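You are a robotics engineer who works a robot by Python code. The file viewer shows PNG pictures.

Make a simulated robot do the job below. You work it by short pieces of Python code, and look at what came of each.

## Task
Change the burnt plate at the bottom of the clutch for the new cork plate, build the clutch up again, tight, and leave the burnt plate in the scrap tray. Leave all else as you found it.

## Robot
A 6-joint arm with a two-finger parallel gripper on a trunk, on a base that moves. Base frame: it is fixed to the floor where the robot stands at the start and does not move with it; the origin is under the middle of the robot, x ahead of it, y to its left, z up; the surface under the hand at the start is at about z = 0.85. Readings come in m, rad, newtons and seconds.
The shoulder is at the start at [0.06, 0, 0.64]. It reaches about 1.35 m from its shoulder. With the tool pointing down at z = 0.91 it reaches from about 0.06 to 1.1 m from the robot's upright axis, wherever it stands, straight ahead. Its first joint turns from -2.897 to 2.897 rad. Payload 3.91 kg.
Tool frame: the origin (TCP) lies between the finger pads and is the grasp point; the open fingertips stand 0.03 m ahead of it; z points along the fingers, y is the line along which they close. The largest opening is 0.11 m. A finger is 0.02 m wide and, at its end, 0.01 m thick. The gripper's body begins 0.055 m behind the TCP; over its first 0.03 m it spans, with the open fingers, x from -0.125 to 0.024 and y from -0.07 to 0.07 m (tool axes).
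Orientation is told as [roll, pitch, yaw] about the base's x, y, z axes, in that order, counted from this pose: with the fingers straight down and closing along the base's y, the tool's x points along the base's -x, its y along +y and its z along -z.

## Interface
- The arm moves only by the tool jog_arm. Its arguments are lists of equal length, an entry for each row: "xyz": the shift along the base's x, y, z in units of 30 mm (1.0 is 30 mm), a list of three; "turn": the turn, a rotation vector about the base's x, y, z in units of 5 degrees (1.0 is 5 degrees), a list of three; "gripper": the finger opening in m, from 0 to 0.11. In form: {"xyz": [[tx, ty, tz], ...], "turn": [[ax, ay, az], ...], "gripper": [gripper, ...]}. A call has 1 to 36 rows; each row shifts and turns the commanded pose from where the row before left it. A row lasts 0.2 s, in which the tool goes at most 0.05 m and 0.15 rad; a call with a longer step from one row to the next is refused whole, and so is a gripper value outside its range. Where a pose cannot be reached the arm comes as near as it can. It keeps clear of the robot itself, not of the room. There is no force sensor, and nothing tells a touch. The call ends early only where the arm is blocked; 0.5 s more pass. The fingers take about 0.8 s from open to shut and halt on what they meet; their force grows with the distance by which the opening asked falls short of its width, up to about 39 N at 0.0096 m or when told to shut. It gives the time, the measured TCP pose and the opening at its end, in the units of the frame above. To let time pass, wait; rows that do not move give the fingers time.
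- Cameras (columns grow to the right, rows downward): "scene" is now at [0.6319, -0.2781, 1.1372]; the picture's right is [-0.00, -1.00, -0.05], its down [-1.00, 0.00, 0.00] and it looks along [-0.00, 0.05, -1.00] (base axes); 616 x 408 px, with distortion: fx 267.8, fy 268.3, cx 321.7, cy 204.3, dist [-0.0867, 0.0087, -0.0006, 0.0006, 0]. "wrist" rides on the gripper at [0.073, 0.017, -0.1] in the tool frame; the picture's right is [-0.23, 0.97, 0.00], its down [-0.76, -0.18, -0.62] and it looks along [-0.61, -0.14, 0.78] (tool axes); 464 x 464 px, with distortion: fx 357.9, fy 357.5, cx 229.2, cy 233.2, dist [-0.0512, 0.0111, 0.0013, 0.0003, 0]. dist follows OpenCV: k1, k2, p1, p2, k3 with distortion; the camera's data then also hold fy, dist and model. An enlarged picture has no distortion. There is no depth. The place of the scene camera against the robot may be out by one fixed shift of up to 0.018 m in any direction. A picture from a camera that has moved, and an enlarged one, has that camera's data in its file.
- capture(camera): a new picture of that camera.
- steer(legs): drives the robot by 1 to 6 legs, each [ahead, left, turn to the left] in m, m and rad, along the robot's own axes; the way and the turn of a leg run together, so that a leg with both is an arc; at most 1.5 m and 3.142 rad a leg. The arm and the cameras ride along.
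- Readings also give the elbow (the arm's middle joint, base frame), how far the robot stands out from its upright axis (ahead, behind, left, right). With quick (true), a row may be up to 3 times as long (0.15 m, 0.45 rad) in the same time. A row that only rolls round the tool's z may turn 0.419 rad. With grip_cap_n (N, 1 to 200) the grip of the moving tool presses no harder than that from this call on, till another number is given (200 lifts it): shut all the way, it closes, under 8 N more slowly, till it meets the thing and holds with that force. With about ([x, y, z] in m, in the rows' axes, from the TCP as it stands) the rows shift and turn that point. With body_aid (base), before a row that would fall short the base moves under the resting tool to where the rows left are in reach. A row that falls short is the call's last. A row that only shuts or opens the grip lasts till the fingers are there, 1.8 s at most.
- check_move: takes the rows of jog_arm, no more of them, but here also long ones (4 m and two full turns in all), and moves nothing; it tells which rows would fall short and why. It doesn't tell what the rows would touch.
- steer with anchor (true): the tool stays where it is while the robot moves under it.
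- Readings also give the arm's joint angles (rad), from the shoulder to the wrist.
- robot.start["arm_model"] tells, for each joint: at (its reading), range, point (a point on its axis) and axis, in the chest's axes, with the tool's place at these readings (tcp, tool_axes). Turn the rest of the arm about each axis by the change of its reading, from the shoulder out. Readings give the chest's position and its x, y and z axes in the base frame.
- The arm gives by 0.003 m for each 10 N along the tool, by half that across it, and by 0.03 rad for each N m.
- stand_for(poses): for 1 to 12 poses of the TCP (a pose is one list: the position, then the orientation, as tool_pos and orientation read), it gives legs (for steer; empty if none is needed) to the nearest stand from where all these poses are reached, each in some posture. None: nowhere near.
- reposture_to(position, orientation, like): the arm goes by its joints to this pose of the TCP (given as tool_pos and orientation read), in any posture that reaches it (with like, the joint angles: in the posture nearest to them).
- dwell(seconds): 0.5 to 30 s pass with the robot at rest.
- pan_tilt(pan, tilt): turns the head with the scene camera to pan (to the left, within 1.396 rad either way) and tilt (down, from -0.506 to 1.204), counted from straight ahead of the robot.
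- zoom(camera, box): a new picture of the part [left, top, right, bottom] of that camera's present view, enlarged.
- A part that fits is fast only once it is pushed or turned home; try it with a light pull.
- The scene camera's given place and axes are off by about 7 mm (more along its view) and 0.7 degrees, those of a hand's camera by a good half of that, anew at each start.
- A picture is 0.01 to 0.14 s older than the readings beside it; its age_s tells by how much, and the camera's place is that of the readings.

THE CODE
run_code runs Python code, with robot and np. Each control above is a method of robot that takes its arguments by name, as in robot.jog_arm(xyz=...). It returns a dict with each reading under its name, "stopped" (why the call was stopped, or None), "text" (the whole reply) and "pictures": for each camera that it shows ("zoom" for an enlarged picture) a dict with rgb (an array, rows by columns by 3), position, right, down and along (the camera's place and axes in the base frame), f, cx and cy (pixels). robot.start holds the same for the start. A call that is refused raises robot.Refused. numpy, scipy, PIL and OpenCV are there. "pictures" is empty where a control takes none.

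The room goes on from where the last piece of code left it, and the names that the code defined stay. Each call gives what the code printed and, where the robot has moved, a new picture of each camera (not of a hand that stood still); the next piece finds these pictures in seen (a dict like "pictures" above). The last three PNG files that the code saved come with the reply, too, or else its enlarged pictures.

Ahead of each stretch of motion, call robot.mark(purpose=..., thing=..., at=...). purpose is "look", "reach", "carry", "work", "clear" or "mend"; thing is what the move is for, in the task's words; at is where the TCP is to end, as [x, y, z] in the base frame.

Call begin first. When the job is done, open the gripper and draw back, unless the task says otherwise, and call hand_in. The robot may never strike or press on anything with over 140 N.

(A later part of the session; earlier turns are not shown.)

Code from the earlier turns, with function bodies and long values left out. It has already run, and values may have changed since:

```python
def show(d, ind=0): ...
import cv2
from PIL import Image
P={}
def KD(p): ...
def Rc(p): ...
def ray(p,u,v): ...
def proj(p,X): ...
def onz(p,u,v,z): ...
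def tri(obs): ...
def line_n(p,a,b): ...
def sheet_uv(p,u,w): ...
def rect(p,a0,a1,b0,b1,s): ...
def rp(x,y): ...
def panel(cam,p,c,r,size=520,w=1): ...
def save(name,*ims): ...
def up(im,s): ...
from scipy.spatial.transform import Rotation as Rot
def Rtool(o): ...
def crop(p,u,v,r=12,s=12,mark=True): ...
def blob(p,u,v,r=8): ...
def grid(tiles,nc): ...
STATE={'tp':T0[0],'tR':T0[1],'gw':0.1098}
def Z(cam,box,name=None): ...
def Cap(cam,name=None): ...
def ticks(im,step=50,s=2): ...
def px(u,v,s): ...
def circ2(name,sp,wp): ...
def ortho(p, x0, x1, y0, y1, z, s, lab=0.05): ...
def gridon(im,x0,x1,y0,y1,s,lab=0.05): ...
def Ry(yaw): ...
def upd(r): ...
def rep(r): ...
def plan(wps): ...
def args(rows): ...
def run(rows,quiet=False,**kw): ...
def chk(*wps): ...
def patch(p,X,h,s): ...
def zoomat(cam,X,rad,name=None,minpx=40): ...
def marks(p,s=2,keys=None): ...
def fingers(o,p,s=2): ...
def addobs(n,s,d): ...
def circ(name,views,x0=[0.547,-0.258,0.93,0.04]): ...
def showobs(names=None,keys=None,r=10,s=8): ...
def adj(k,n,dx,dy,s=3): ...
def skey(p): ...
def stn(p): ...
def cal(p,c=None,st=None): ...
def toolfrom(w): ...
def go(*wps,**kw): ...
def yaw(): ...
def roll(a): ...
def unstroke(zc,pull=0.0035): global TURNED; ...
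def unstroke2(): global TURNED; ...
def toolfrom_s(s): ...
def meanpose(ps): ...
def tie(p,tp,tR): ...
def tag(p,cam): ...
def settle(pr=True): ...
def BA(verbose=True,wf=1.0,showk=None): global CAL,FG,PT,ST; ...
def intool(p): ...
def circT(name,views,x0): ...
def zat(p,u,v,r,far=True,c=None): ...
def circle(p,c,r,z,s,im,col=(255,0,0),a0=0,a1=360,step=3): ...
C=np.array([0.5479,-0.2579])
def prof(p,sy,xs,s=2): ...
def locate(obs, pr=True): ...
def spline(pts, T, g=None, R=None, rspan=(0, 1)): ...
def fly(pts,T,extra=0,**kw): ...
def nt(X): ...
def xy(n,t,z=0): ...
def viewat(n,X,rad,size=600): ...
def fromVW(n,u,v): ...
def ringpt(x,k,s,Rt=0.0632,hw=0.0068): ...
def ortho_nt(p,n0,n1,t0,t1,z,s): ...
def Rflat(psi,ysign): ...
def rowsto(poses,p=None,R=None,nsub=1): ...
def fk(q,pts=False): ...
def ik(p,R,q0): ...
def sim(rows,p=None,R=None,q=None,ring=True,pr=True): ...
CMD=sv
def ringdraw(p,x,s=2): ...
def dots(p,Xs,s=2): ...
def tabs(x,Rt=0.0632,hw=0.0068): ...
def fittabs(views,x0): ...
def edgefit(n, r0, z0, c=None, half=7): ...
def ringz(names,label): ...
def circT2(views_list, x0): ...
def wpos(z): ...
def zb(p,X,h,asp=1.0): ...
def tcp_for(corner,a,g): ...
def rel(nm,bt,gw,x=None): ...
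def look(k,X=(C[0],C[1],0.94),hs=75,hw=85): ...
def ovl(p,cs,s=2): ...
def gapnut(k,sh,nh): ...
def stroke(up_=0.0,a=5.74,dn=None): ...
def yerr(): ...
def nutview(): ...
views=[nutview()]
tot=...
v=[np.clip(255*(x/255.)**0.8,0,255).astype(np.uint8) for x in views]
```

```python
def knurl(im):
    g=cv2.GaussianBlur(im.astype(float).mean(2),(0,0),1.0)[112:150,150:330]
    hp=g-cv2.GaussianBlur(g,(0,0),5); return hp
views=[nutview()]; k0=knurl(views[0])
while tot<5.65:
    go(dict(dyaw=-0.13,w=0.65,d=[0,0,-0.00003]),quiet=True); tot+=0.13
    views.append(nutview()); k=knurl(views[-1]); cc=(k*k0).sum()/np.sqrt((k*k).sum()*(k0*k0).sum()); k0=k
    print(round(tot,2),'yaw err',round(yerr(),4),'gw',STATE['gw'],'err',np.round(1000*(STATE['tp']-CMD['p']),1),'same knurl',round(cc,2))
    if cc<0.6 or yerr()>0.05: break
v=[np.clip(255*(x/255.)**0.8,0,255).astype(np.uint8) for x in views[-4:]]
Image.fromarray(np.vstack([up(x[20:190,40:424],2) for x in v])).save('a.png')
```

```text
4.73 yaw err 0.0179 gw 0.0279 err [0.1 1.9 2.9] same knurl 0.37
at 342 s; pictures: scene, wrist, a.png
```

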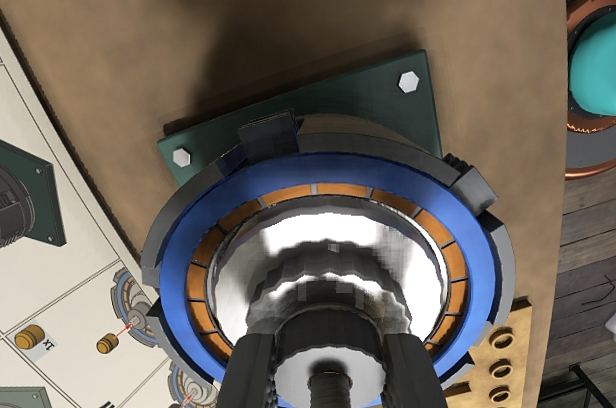

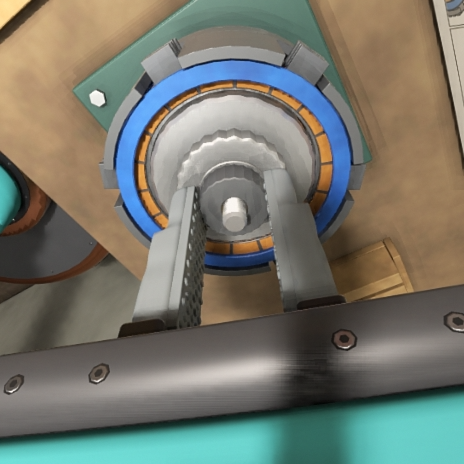

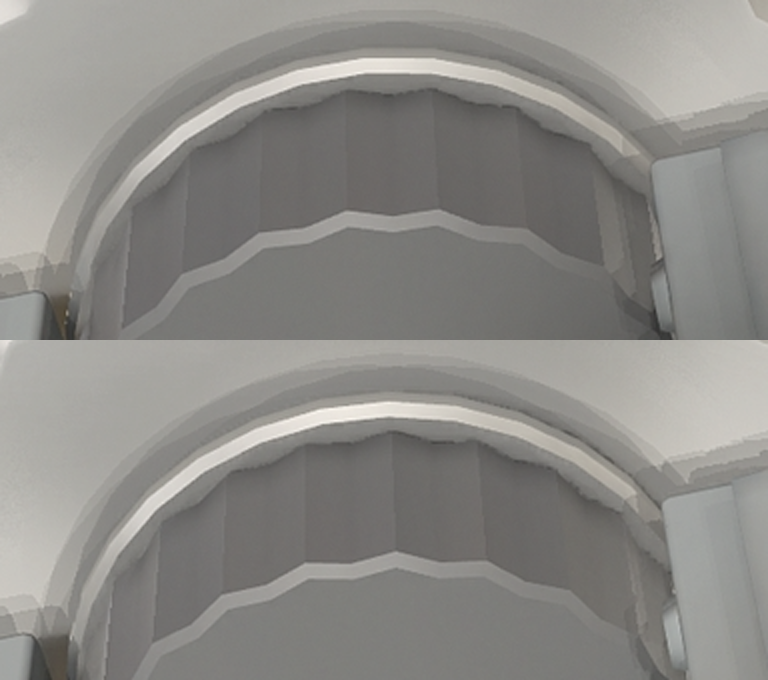

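```python
def phase():
    w=Cap('wrist'); z=Z('wrist',[183,150,283,250]); q=cal(z); im=cv2.GaussianBlur(z['rgb'].astype(np.float32).mean(2),(0,0),0.8)
    qt=intool(z); a=np.linspace(-0.8,0.8,161); prof=[]
    # unwrap the nut's top edge in the tool frame, and read the knurl's phase from it
    rr=np.linspace(0.0130,0.0160,31); zt=0.0222
    U=np.array([proj(qt,np.c_[r*np.cos(a),r*np.sin(a),zt+0*a]) for r in rr]).astype(np.float32)
    S=cv2.remap(im,U[...,0],U[...,1],cv2.INTER_LINEAR); S=S-cv2.GaussianBlur(S,(0,0),3,sigmaY=3)
    e=(np.clip(S,0,None)**3*rr[:,None]).sum(0)/(np.clip(S,0,None)**3).sum(0); e-=np.polyval(np.polyfit(a,e,3),a)
    ph=np.angle((e*np.exp(1j*24*a)).sum())/24
    yaw=np.arctan2(-q['tR'][1,0],-q['tR'][0,0])
    return ph,yaw,z['rgb']
per=2*np.pi/24
ph,yaw,im=phase(); print('knurl in hand',round(ph,3),'in world',round((yaw-ph)%per,3)); views=[im]
for a in (0.45,0.2,0.2):
    go(dict(dyaw=-a,w=0.75),quiet=True); tot+=a
    ph,yaw,im=phase(); views.append(im)
    print(round(tot,2),'yaw err',round(yerr(),4),'gw',STATE['gw'],'knurl in hand',round(ph,3),'in world',round((yaw-ph)%per,3))
Image.fromarray(np.vstack([up(x[20:190,40:424],2) for x in views])).save('a.png')
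```

```text
knurl in hand -0.017 in world 0.061
5.18 yaw err 0.0016 gw 0.0282 knurl in hand 0.023 in world 0.078
5.38 yaw err 0.022 gw 0.0273 knurl in hand 0.102 in world 0.082
5.58 yaw err 0.0137 gw 0.0285 knurl in hand -0.11 in world 0.085
at 345 s; pictures: scene, wrist, a.png
```

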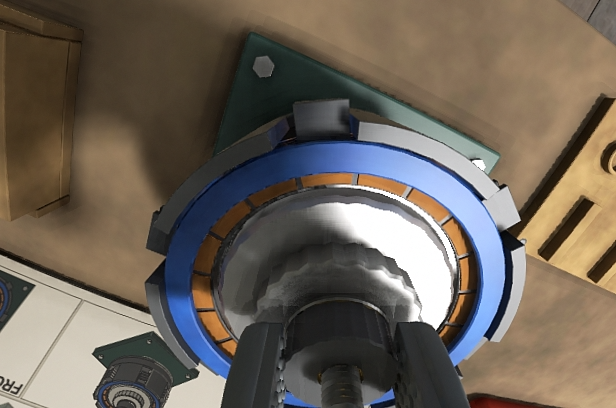

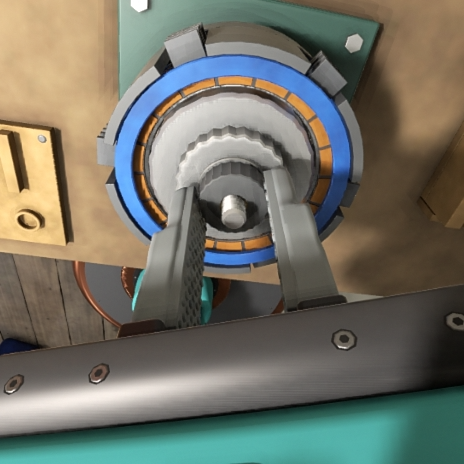

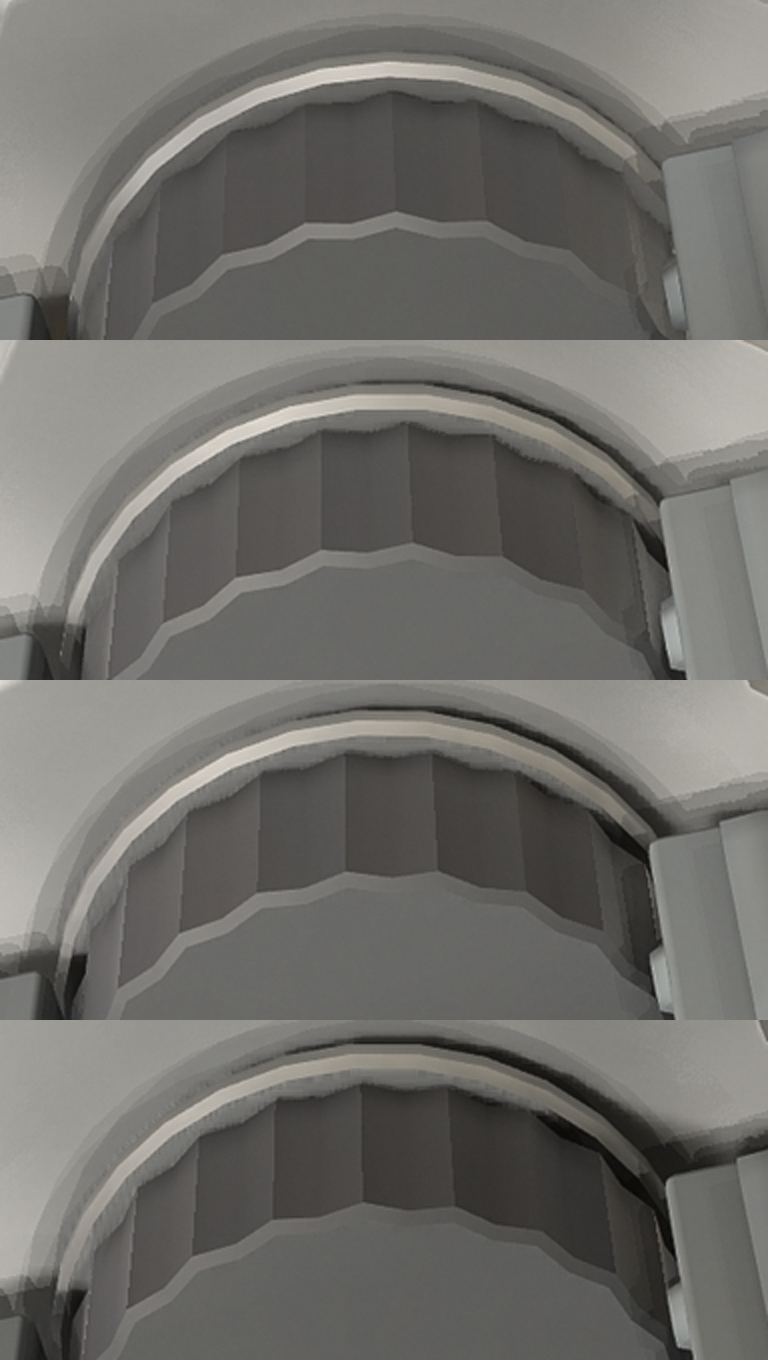

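```python
robot.mark(purpose='clear',thing='nut',at=[0.549,-0.257,1.012])
go(dict(g=0.042,n=2),dict(p=[0.549,-0.257,1.010],v=0.1,ease=True))
s=Cap('scene','s73'); w=Cap('wrist','w73'); X=(C[0],C[1],0.95)
sz=Z('scene',zb(s,X,50,1.5),'s73z'); wz=Z('wrist',zb(w,X,60),'w73z')
save('a',up(sz['rgb'],2)); save('b',up(wz['rgb'],2))
```

```text
t 346.5 pos [ 0.5477 -0.2532  1.0136] ori [0.0, -0.002, 3.099] gw 0.0426 err mm [-1.3  3.8  3.6] rot [ 0.     0.002 -0.004] q7 2.704 stopped None
  settled [ 0.5484 -0.2538  1.0136] err mm [-0.6  3.2  3.6] rot [ 0.001  0.001 -0.004]
at 346 s; pictures: scene, wrist, a.png, b.png
```

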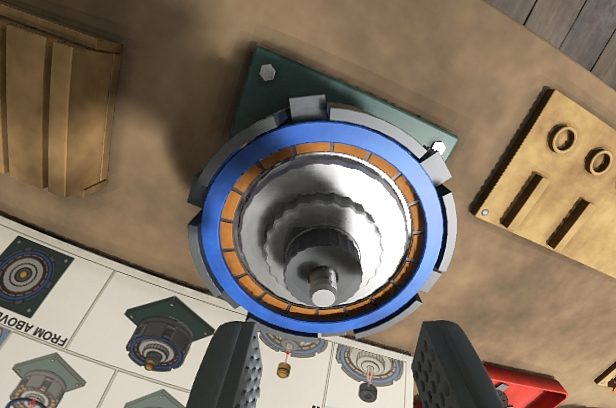

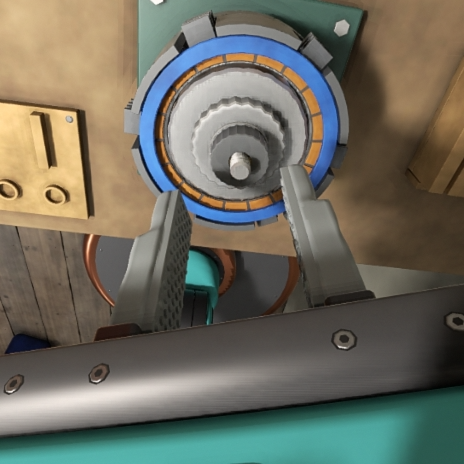

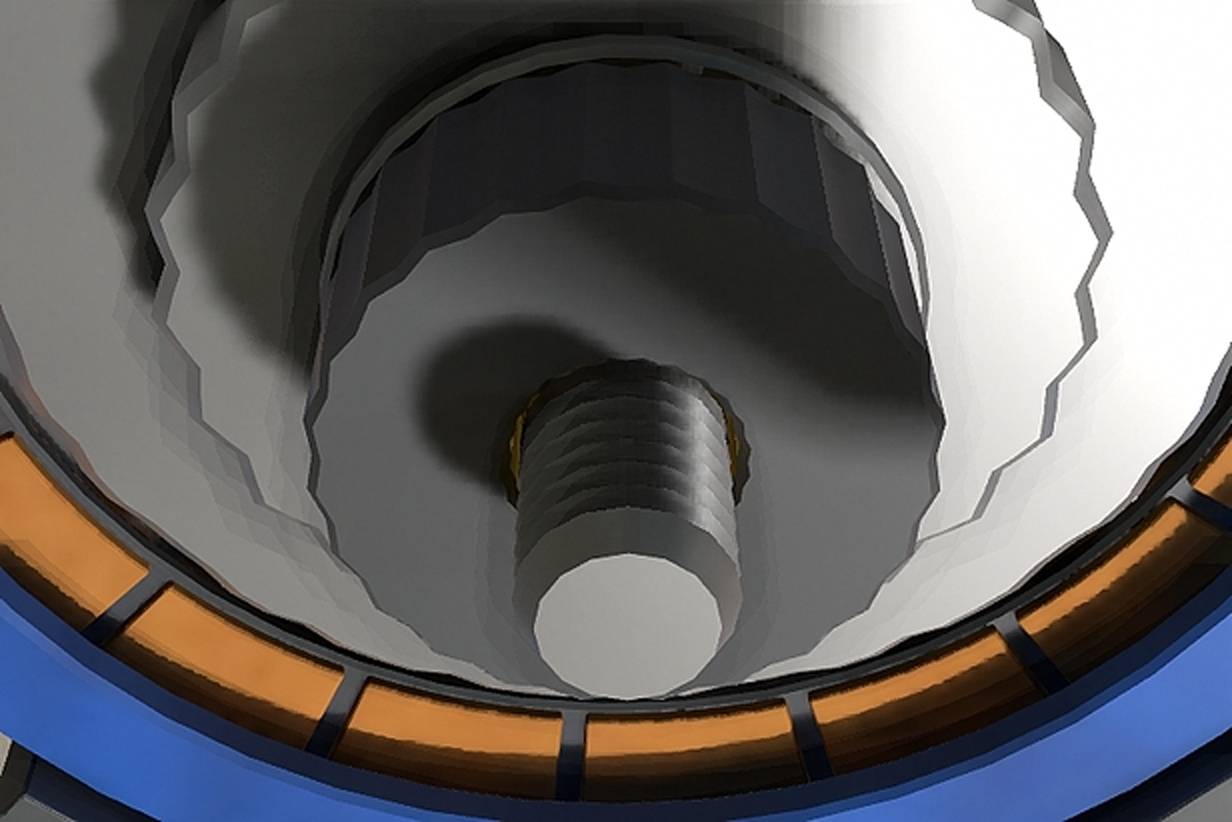

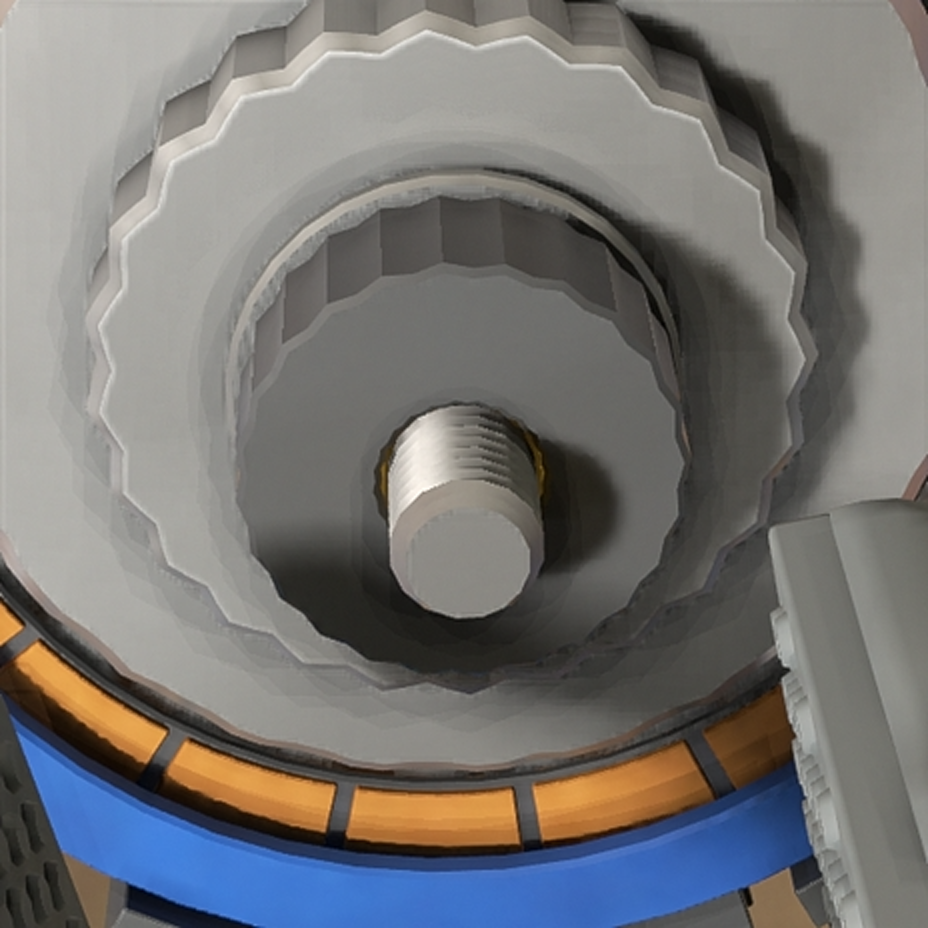

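```python
a=circ('nut top',[('s73z',2,[(316,425),(368,303),(428,253),(503,214),(585,197),(672,199),(755,213),(830,252),(885,300),(937,423),(868,610),(430,650),(380,610)]),('w73z',2,[(244,440),(283,345),(330,305),(383,280),(441,268),(503,270),(560,287),(612,315),(682,460),(630,610),(470,680),(320,630),(255,555)])],[0.548,-0.258,0.953,0.0146])
b=circ('shaft top',[('s73z',2,[(534,628),(722,626),(628,554),(628,698)]),('w73z',2,[(404,560),(530,560),(467,504),(467,618)])],[0.548,-0.258,0.965,0.004])
c=circ('boss top',[('w73z',2,[(106,325),(172,165),(328,52),(428,32),(525,37),(690,120),(797,275),(805,358)]),('s73z',2,[(160,215),(188,115),(168,320),(1098,235),(1085,135),(1087,335)])],[0.548,-0.258,0.939,0.0249])
print('stand-out',b[2]-a[2],'nut over boss',a[2]-c[2])
save('a',up(P['s8cl']['rgb'][200:350,260:440],6)); save('b',up(P['w8cl']['rgb'][210:370,160:320],6))
```

```text
nut top [ 0.5488 -0.2577  0.9533  0.0148] 0.0004
shaft top [ 0.5487 -0.2577  0.9639  0.004 ] 0.0001
boss top [ 0.5485 -0.2573  0.9384  0.0249] 0.0003
stand-out 0.01064402071802295 nut over boss 0.014871825950986128
at 346 s; pictures: a.png, b.png
```

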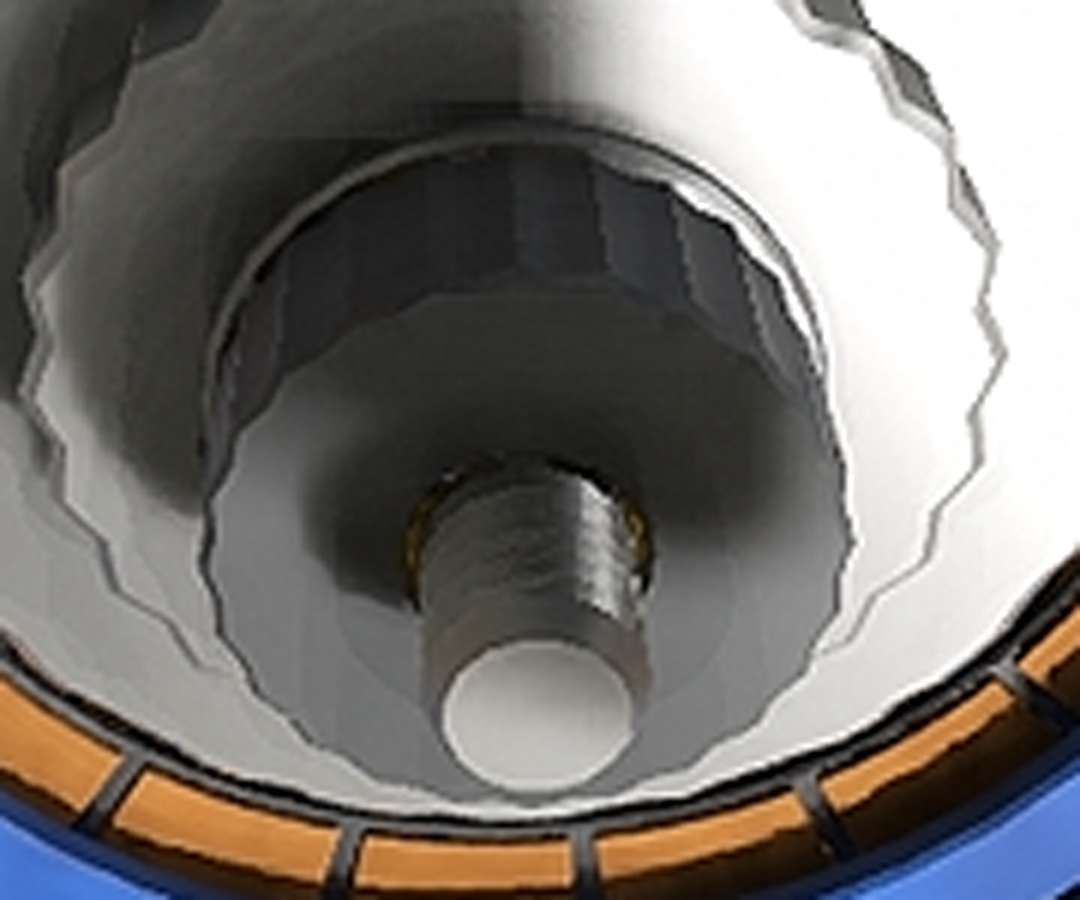

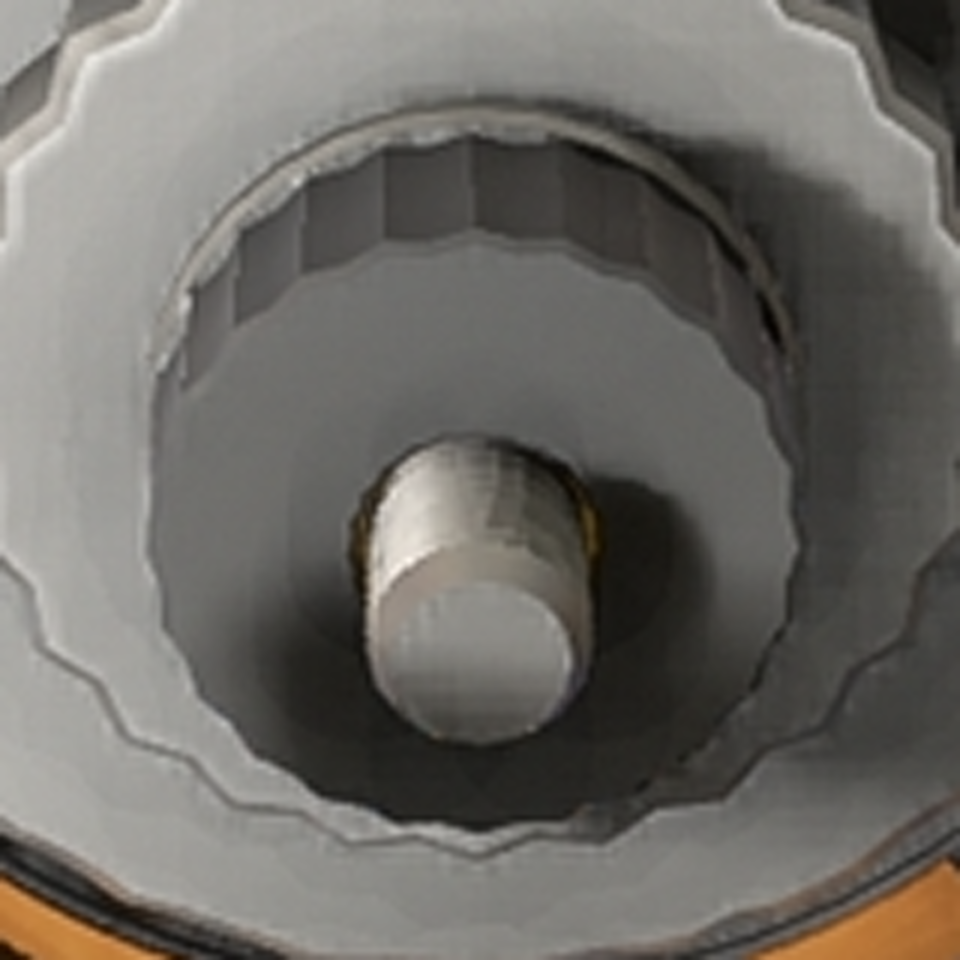

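```python
cp=circ('cap top',[('s67',1,[(258,182),(344,182),(300,138),(300,223)]),('w67z',2,[(525,895),(675,890),(600,850),(550,865),(650,862)])],[0.62,0.04,0.873,0.007])
print(tri([(cal(P['s67']),102,168),(cal(P['w67']),345,247)]))
print(onz(cal(P['s67']),96,170,0.863), onz(cal(P['s67']),55,160,0.863), onz(cal(P['s67']),70,-15,0.863))
print(tri([(cal(P['s67']),147,318),(cal(P['w67']),333,183)]))
K=np.array([cp[0],cp[1]-0.001,0.8905])
rows=spline([(0.560,-0.20,1.015),(0.605,-0.02,0.975),(K[0]-0.001,K[1]-0.004,0.93),(K[0],K[1],0.908),K],2.8,R=np.array([0,0,0.48]),rspan=(0,0.7),g=0.032)
print(robot.check_move(**args(rows))['text'][:500])
```

```text
cap top [0.6197 0.0393 0.872  0.0068] 0.0002
(array([0.577, 0.057, 0.857]), [0.0011, 0.0011])
[0.5822 0.0558 0.863 ] [0.5752 0.0613 0.863 ] [0.5981 0.0826 0.863 ]
(array([0.5635, 0.0186, 0.8604]), [0.0003, 0.0003])
every row is in reach
at 346 s; pictures: scene, wrist
```

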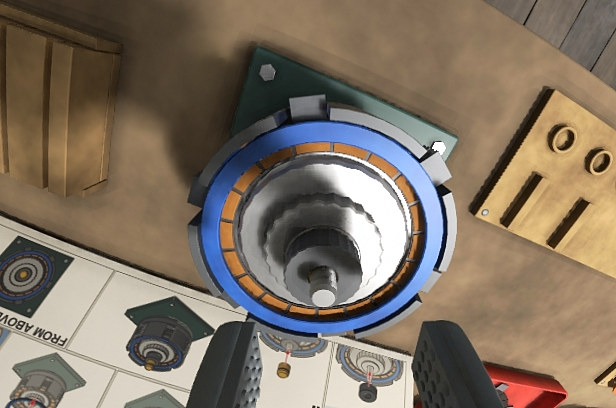

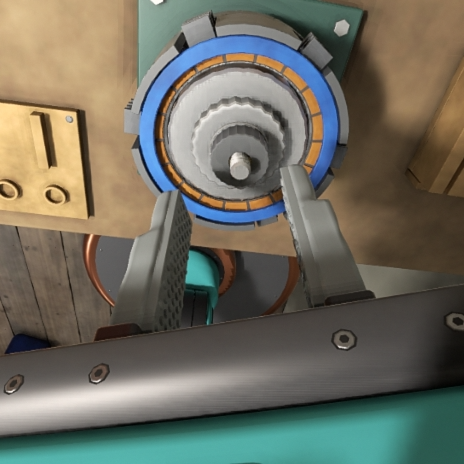

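```python
robot.mark(purpose='reach',thing='cap',at=[0.6197,0.0393,0.8925])
K=np.array([0.6200,0.0378,0.8900])
fly([(0.560,-0.20,1.012),(0.605,-0.02,0.975),(K[0]-0.001,K[1]-0.004,0.93),(K[0],K[1],0.908),K],2.8,R=np.array([0,0,0.48]),rspan=(0,0.7),g=0.034)
look(74,X=(0.6197,0.0393,0.867),hs=55,hw=65)
```

```text
max step 0.0393 0.073
t 350.4 pos [0.6208 0.039  0.8922] ori [-0.002, -0.001, -2.702] gw 0.0336 err mm [0.8 1.2 2.2] rot [ 0.001  0.002 -0.002] q7 2.77 stopped None
  settled [0.6208 0.0395 0.8919] err mm [0.8 1.7 1.9] rot [ 0.002  0.001 -0.002]
at 350 s; pictures: scene, wrist, a.png, b.png
```

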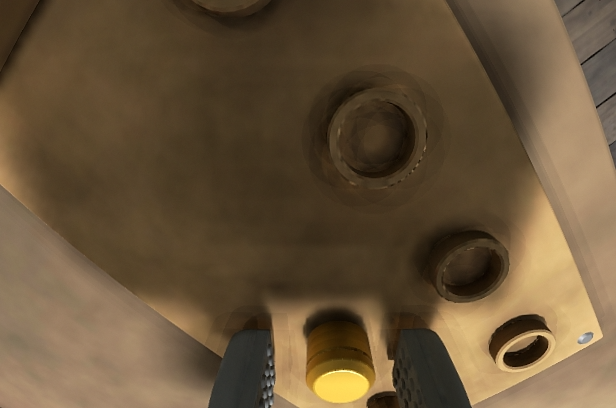

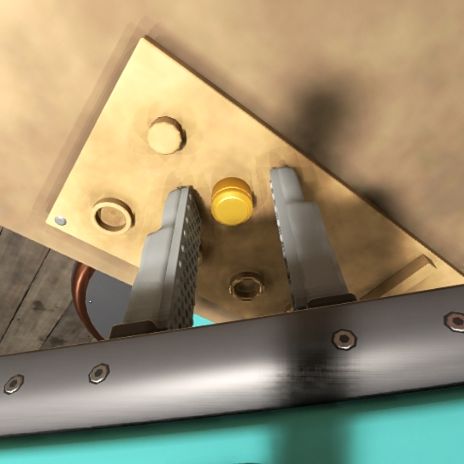

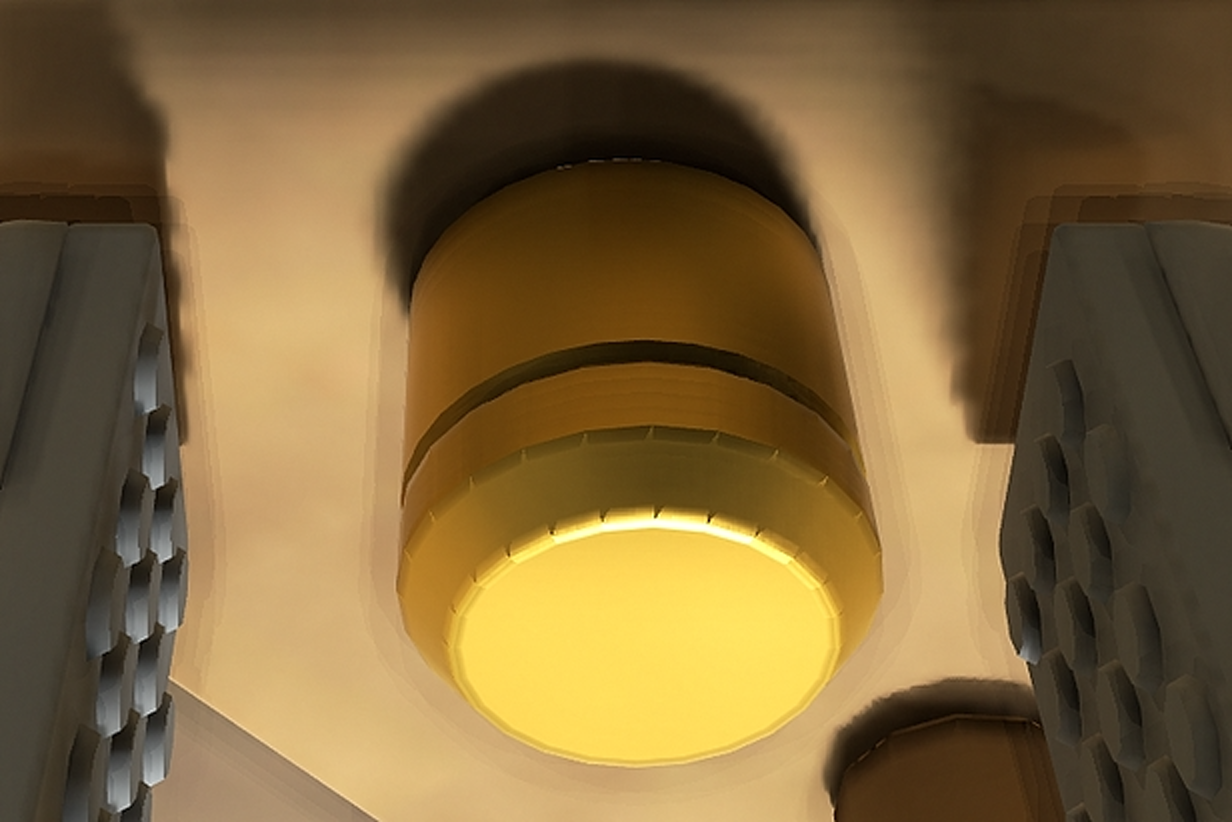

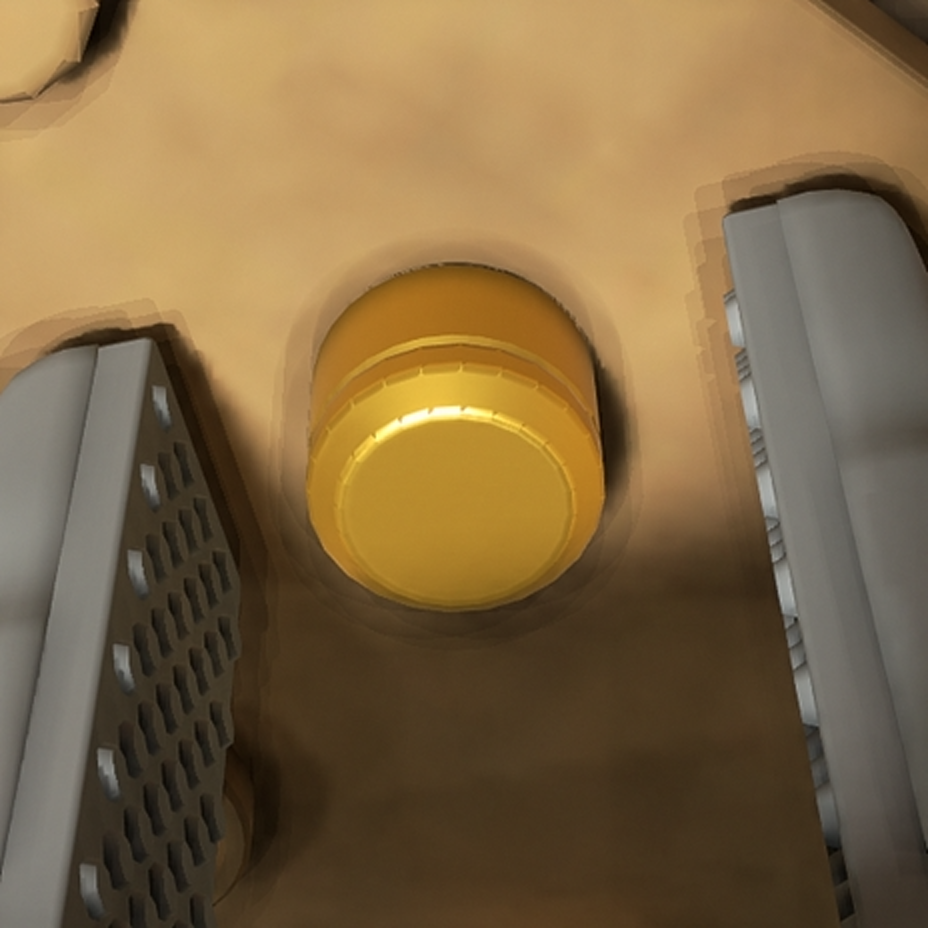

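```python
a=circT('cap top',[('s74z',2,[(456,645),(836,645),(650,528),(642,760),(510,565),(785,562)]),('w74z',2,[(343,510),(570,505),(455,418),(458,600)])],[0,0,0.02,0.007])
b=circT('cap bottom',[('s74z',2,[(415,280),(470,207),(550,168),(630,158),(720,178),(800,230)]),('w74z',2,[(320,350),(370,290),(455,263),(530,285),(585,340)])],[0,0,0.034,0.009])
go(dict(d=CMD['R']@np.array([a[0],a[1],0]),g=0.0,n=1),quiet=True); print(STATE['gw'])
assert 0.014<STATE['gw']<0.020
robot.mark(purpose='carry',thing='cap',at=[0.548,-0.258,0.988])
p=CMD['p'].copy(); T=np.array([0.5485,-0.2595,1.0015])
fly([p+[0,-0.001,0.025],(0.605,-0.025,0.975),(0.562,-0.20,1.018),(T[0]+0.0005,T[1]+0.003,1.012),T],3.2)
look(75,X=(C[0],C[1],0.967),hs=65,hw=80)
```

```text
cap top [-0.0005 -0.0009  0.0198  0.0067] 0.0002
cap bottom [-0.0004 -0.0009  0.0334  0.0089] 0.0002
0.0169
max step 0.0355 0.0
t 355.3 pos [ 0.5462 -0.2566  1.002 ] ori [-0.002, -0.001, -2.702] gw 0.0169 err mm [-2.3  2.9  0.5] rot [ 0.001  0.002 -0.002] q7 2.215 stopped None
  settled [ 0.5473 -0.2564  1.0023] err mm [-1.2  3.1  0.8] rot [ 0.003  0.002 -0.001]
at 355 s; pictures: scene, wrist, a.png, b.png
```

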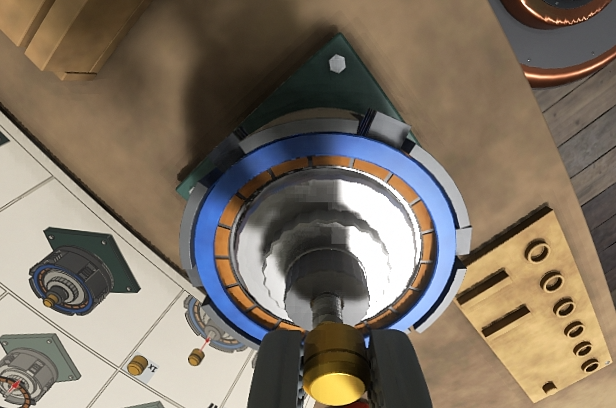

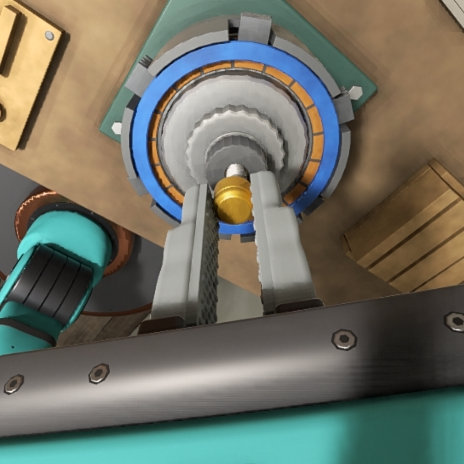

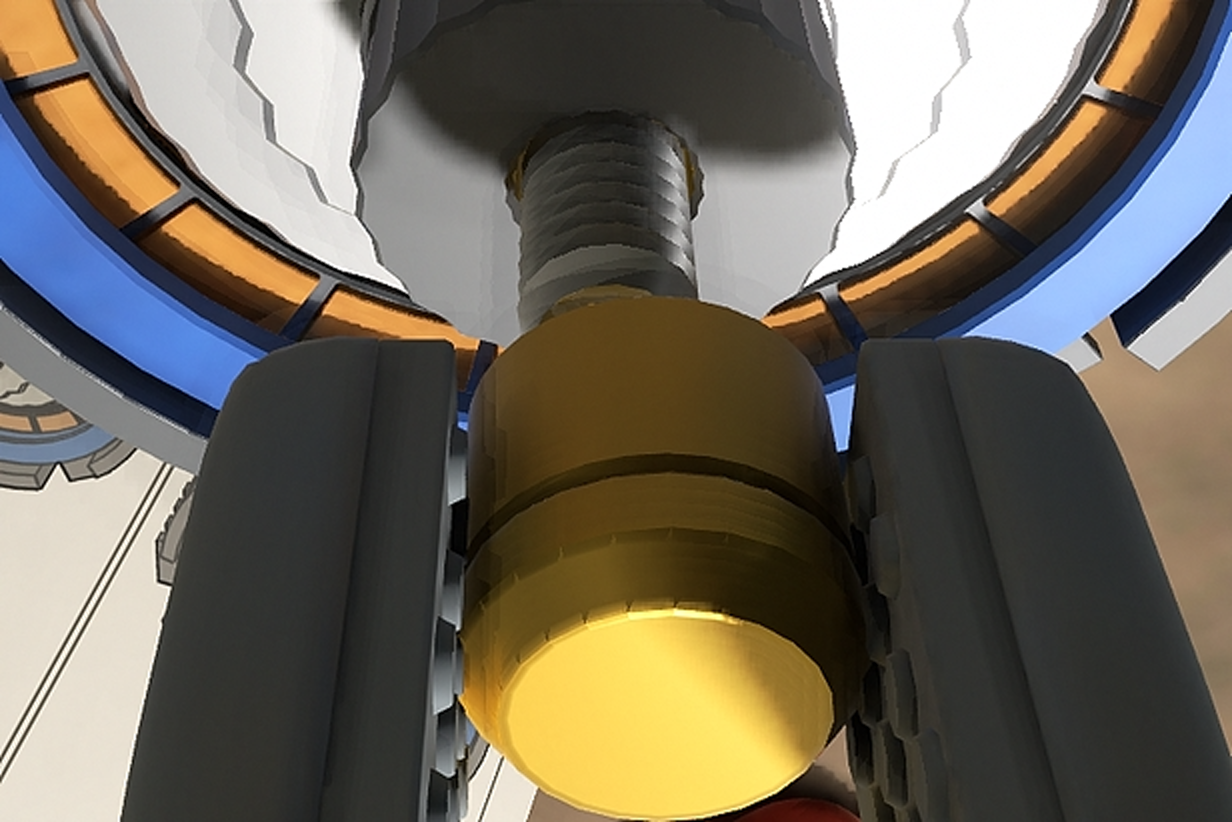

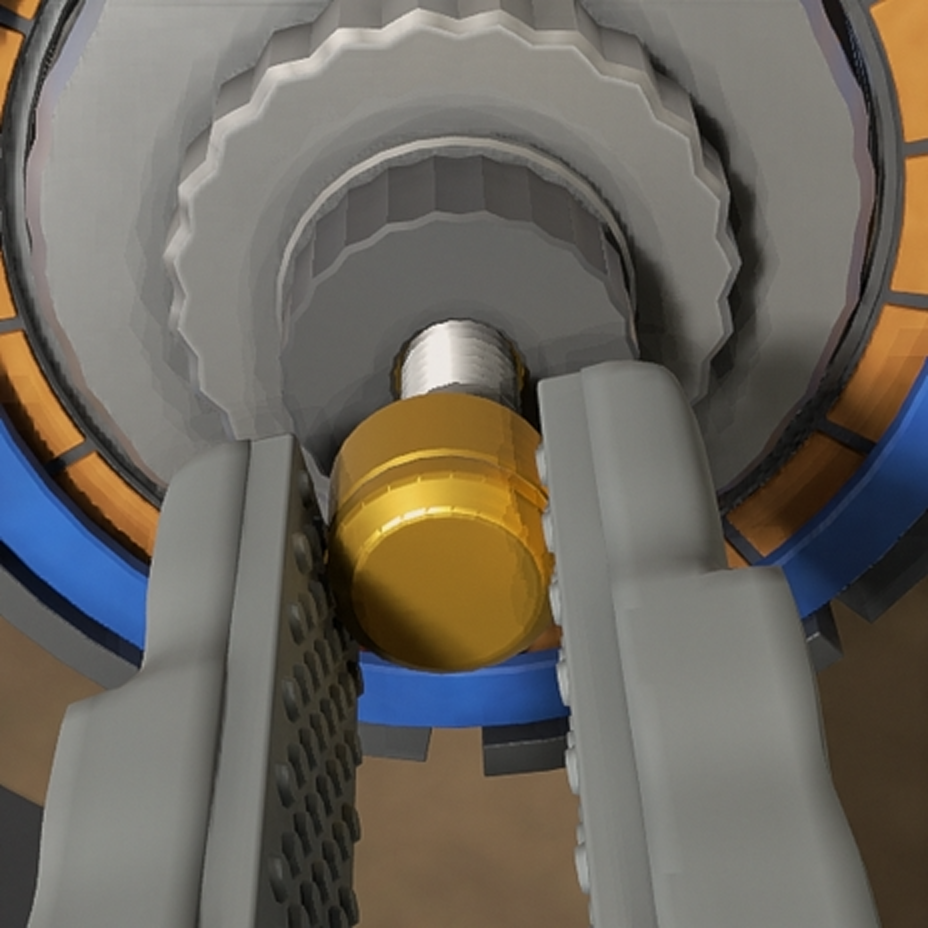

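```python
a=circ('cap top',[('s75z',2,[(504,715),(831,712),(668,613),(668,815),(550,647),(785,640)]),('w75z',2,[(355,592),(540,590),(447,517),(450,665)])],[0.548,-0.258,0.982,0.007])
b=circ('cap bottom',[('s75z',2,[(475,385),(520,335),(590,303),(650,296),(730,308),(795,348)]),('w75z',2,[(337,455),(375,412),(440,393),(500,405),(535,432)])],[0.548,-0.258,0.969,0.009])
c=circ('nut top',[('s75z',2,[(360,165),(370,115),(400,70),(440,25),(778,22),(820,60),(843,105),(852,155),(378,255),(835,245)]),('w75z',2,[(293,318),(348,250),(390,226),(437,214),(485,214),(530,226),(600,280)])],[0.548,-0.258,0.953,0.0147])
d=circ('nut hole',[('s75z',2,[(505,185),(704,187),(605,110),(540,130),(670,130)]),('w75z',2,[(391,380),(525,375),(458,318)])],[0.548,-0.258,0.953,0.0059])
print('shift',c[:2]-b[:2],d[:2]-b[:2])
save('a',up(P['s5cl']['rgb'],2)); save('b',up(P['w5cl']['rgb'],2))
```

```text
cap top [ 0.5471 -0.2564  0.9828  0.0067] 0.0001
cap bottom [ 0.5472 -0.2564  0.9694  0.009 ] 0.0002
nut top [ 0.5481 -0.2576  0.9524  0.0148] 0.0003
nut hole [ 0.5483 -0.2577  0.9528  0.0058] 0.0003
shift [ 0.001  -0.0012] [ 0.0011 -0.0013]
at 355 s; pictures: a.png, b.png
```

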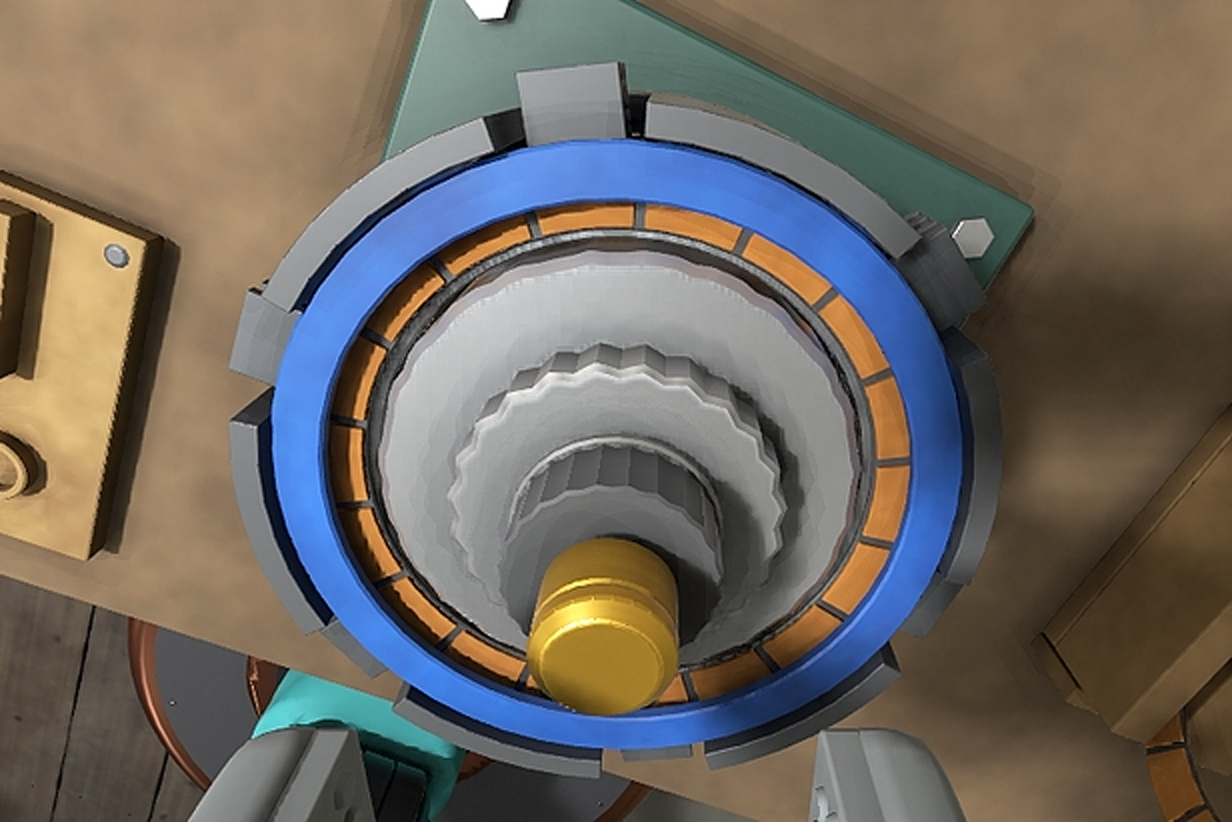

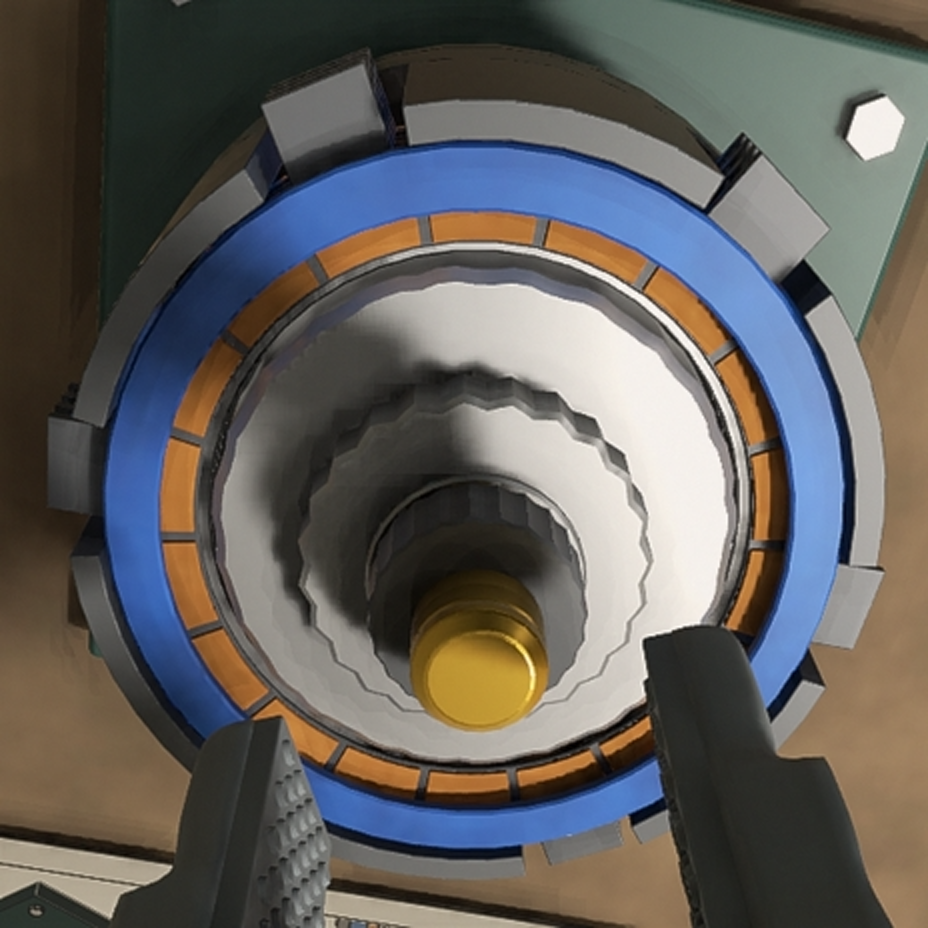

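```python
a0=circ('old cap top',[('s5cl',2,[(544,668),(658,668),(601,622),(601,712)]),('w5cl',2,[(426,680),(532,680),(479,634),(479,727)])],[0.548,-0.258,0.969,0.007])
n0=circ('old nut top',[('s5cl',2,[(506,575),(720,580),(612,488),(555,503),(675,510)]),('w5cl',2,[(372,620),(584,620),(475,518),(410,540),(545,540)])],[0.548,-0.258,0.953,0.0146])
b0=circ('old cap bottom',[('s5cl',2,[(545,572),(570,547),(608,537),(645,546),(670,570)]),('w5cl',2,[(420,605),(445,579),(477,571),(510,579),(534,603)])],[0.548,-0.258,0.955,0.009])
print('old cap top over nut top',a0[2]-n0[2])
go(dict(d=[0.0011,-0.0014,-0.003],n=2),dict(d=[0,0,-0.009],n=4))
look(76,X=(C[0],C[1],0.962),hs=65,hw=80)
```

```text
old cap top [ 0.5482 -0.2581  0.9697  0.0067] 0.0003
old nut top [ 0.5477 -0.2581  0.9533  0.0144] 0.0003
old cap bottom [ 0.5482 -0.2581  0.9562  0.0088] 0.0003
old cap top over nut top 0.016401856171744167
t 356.8 pos [ 0.5488 -0.2575  0.9912] ori [-0.006, -0.003, -2.7] gw 0.0169 err mm [-0.8  3.4  1.7] rot [ 0.004  0.005 -0.   ] q7 2.213 stopped None
  settled [ 0.5492 -0.2579  0.992 ] err mm [-0.4  3.   2.5] rot [ 0.004  0.005 -0.001]
at 357 s; pictures: scene, wrist, a.png, b.png
```

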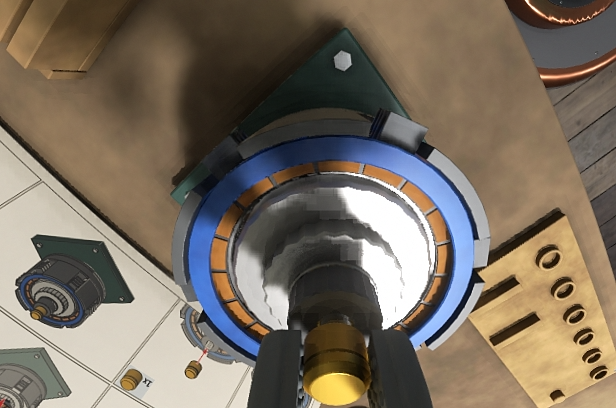

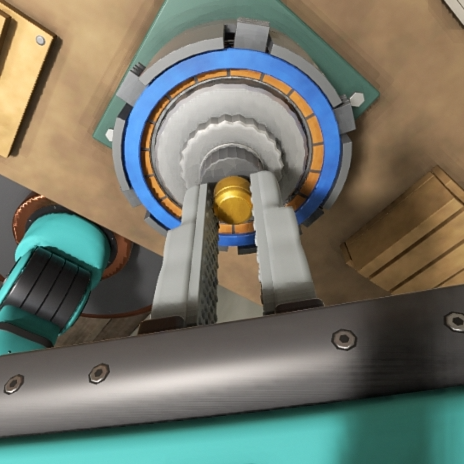

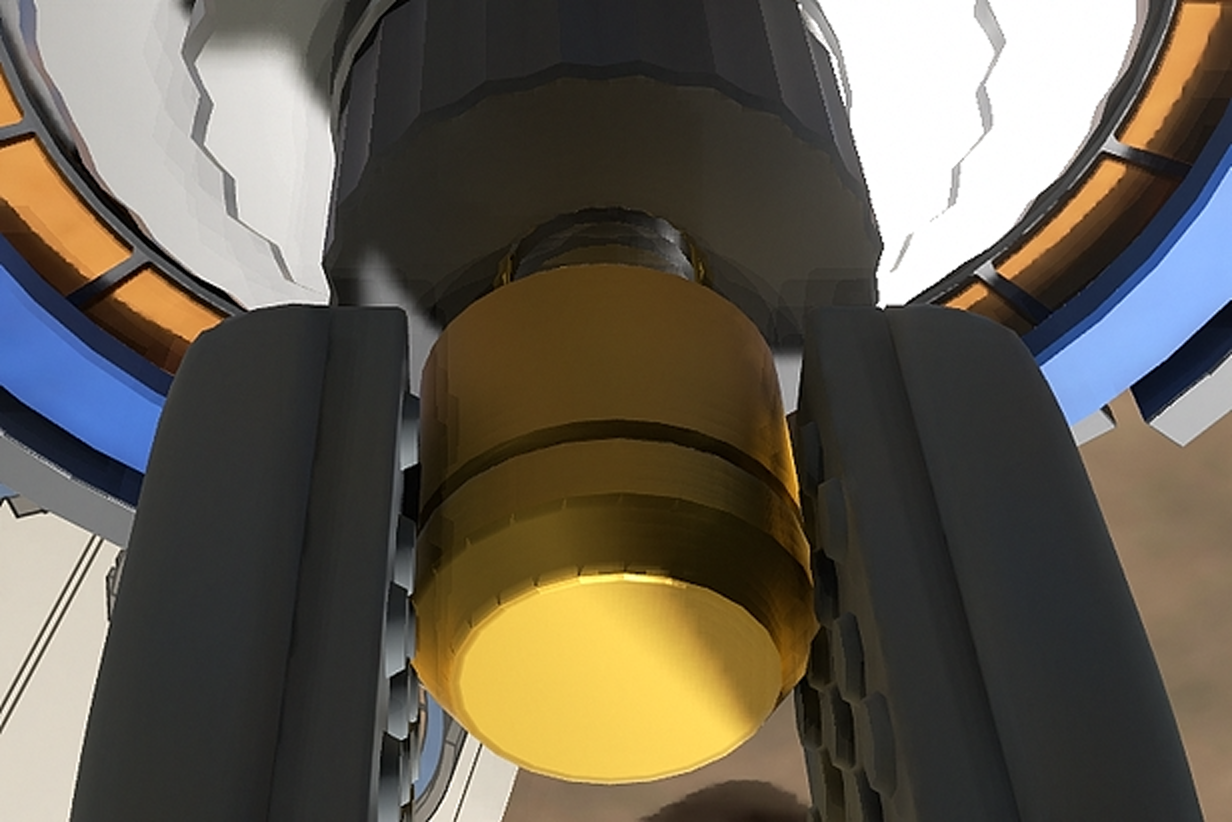

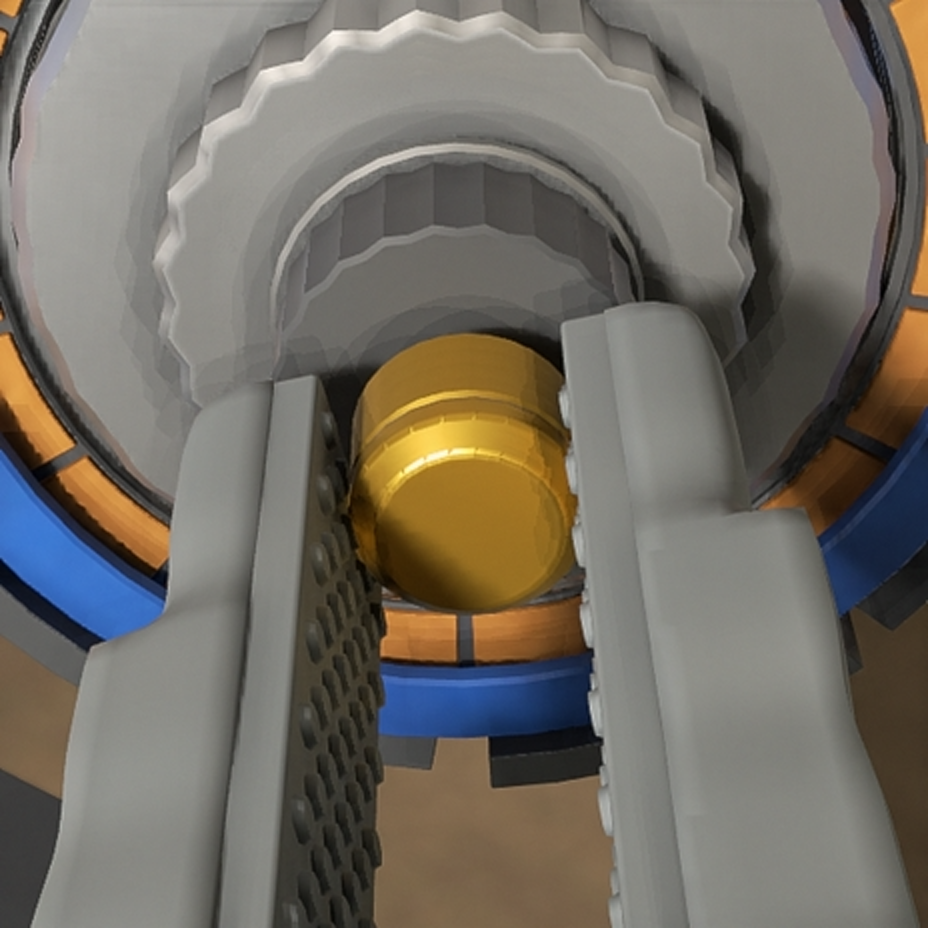

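```python
robot.mark(purpose='work',thing='cap',at=[0.548,-0.258,0.9888])
go(dict(d=[-0.0003,0,-0.0075],n=4))
look(77,X=(C[0],C[1],0.962),hs=65,hw=80)
```

```text
t 357.8 pos [ 0.548  -0.2577  0.9873] ori [0.0, 0.0, -2.699] gw 0.0169 err mm [-1.3  3.2  5.3] rot [-0.    -0.     0.001] q7 2.211 stopped None
  settled [ 0.5483 -0.2579  0.9881] err mm [-1.   3.   6.1] rot [ 0.002 -0.    -0.   ]
at 358 s; pictures: scene, wrist, a.png, b.png
```

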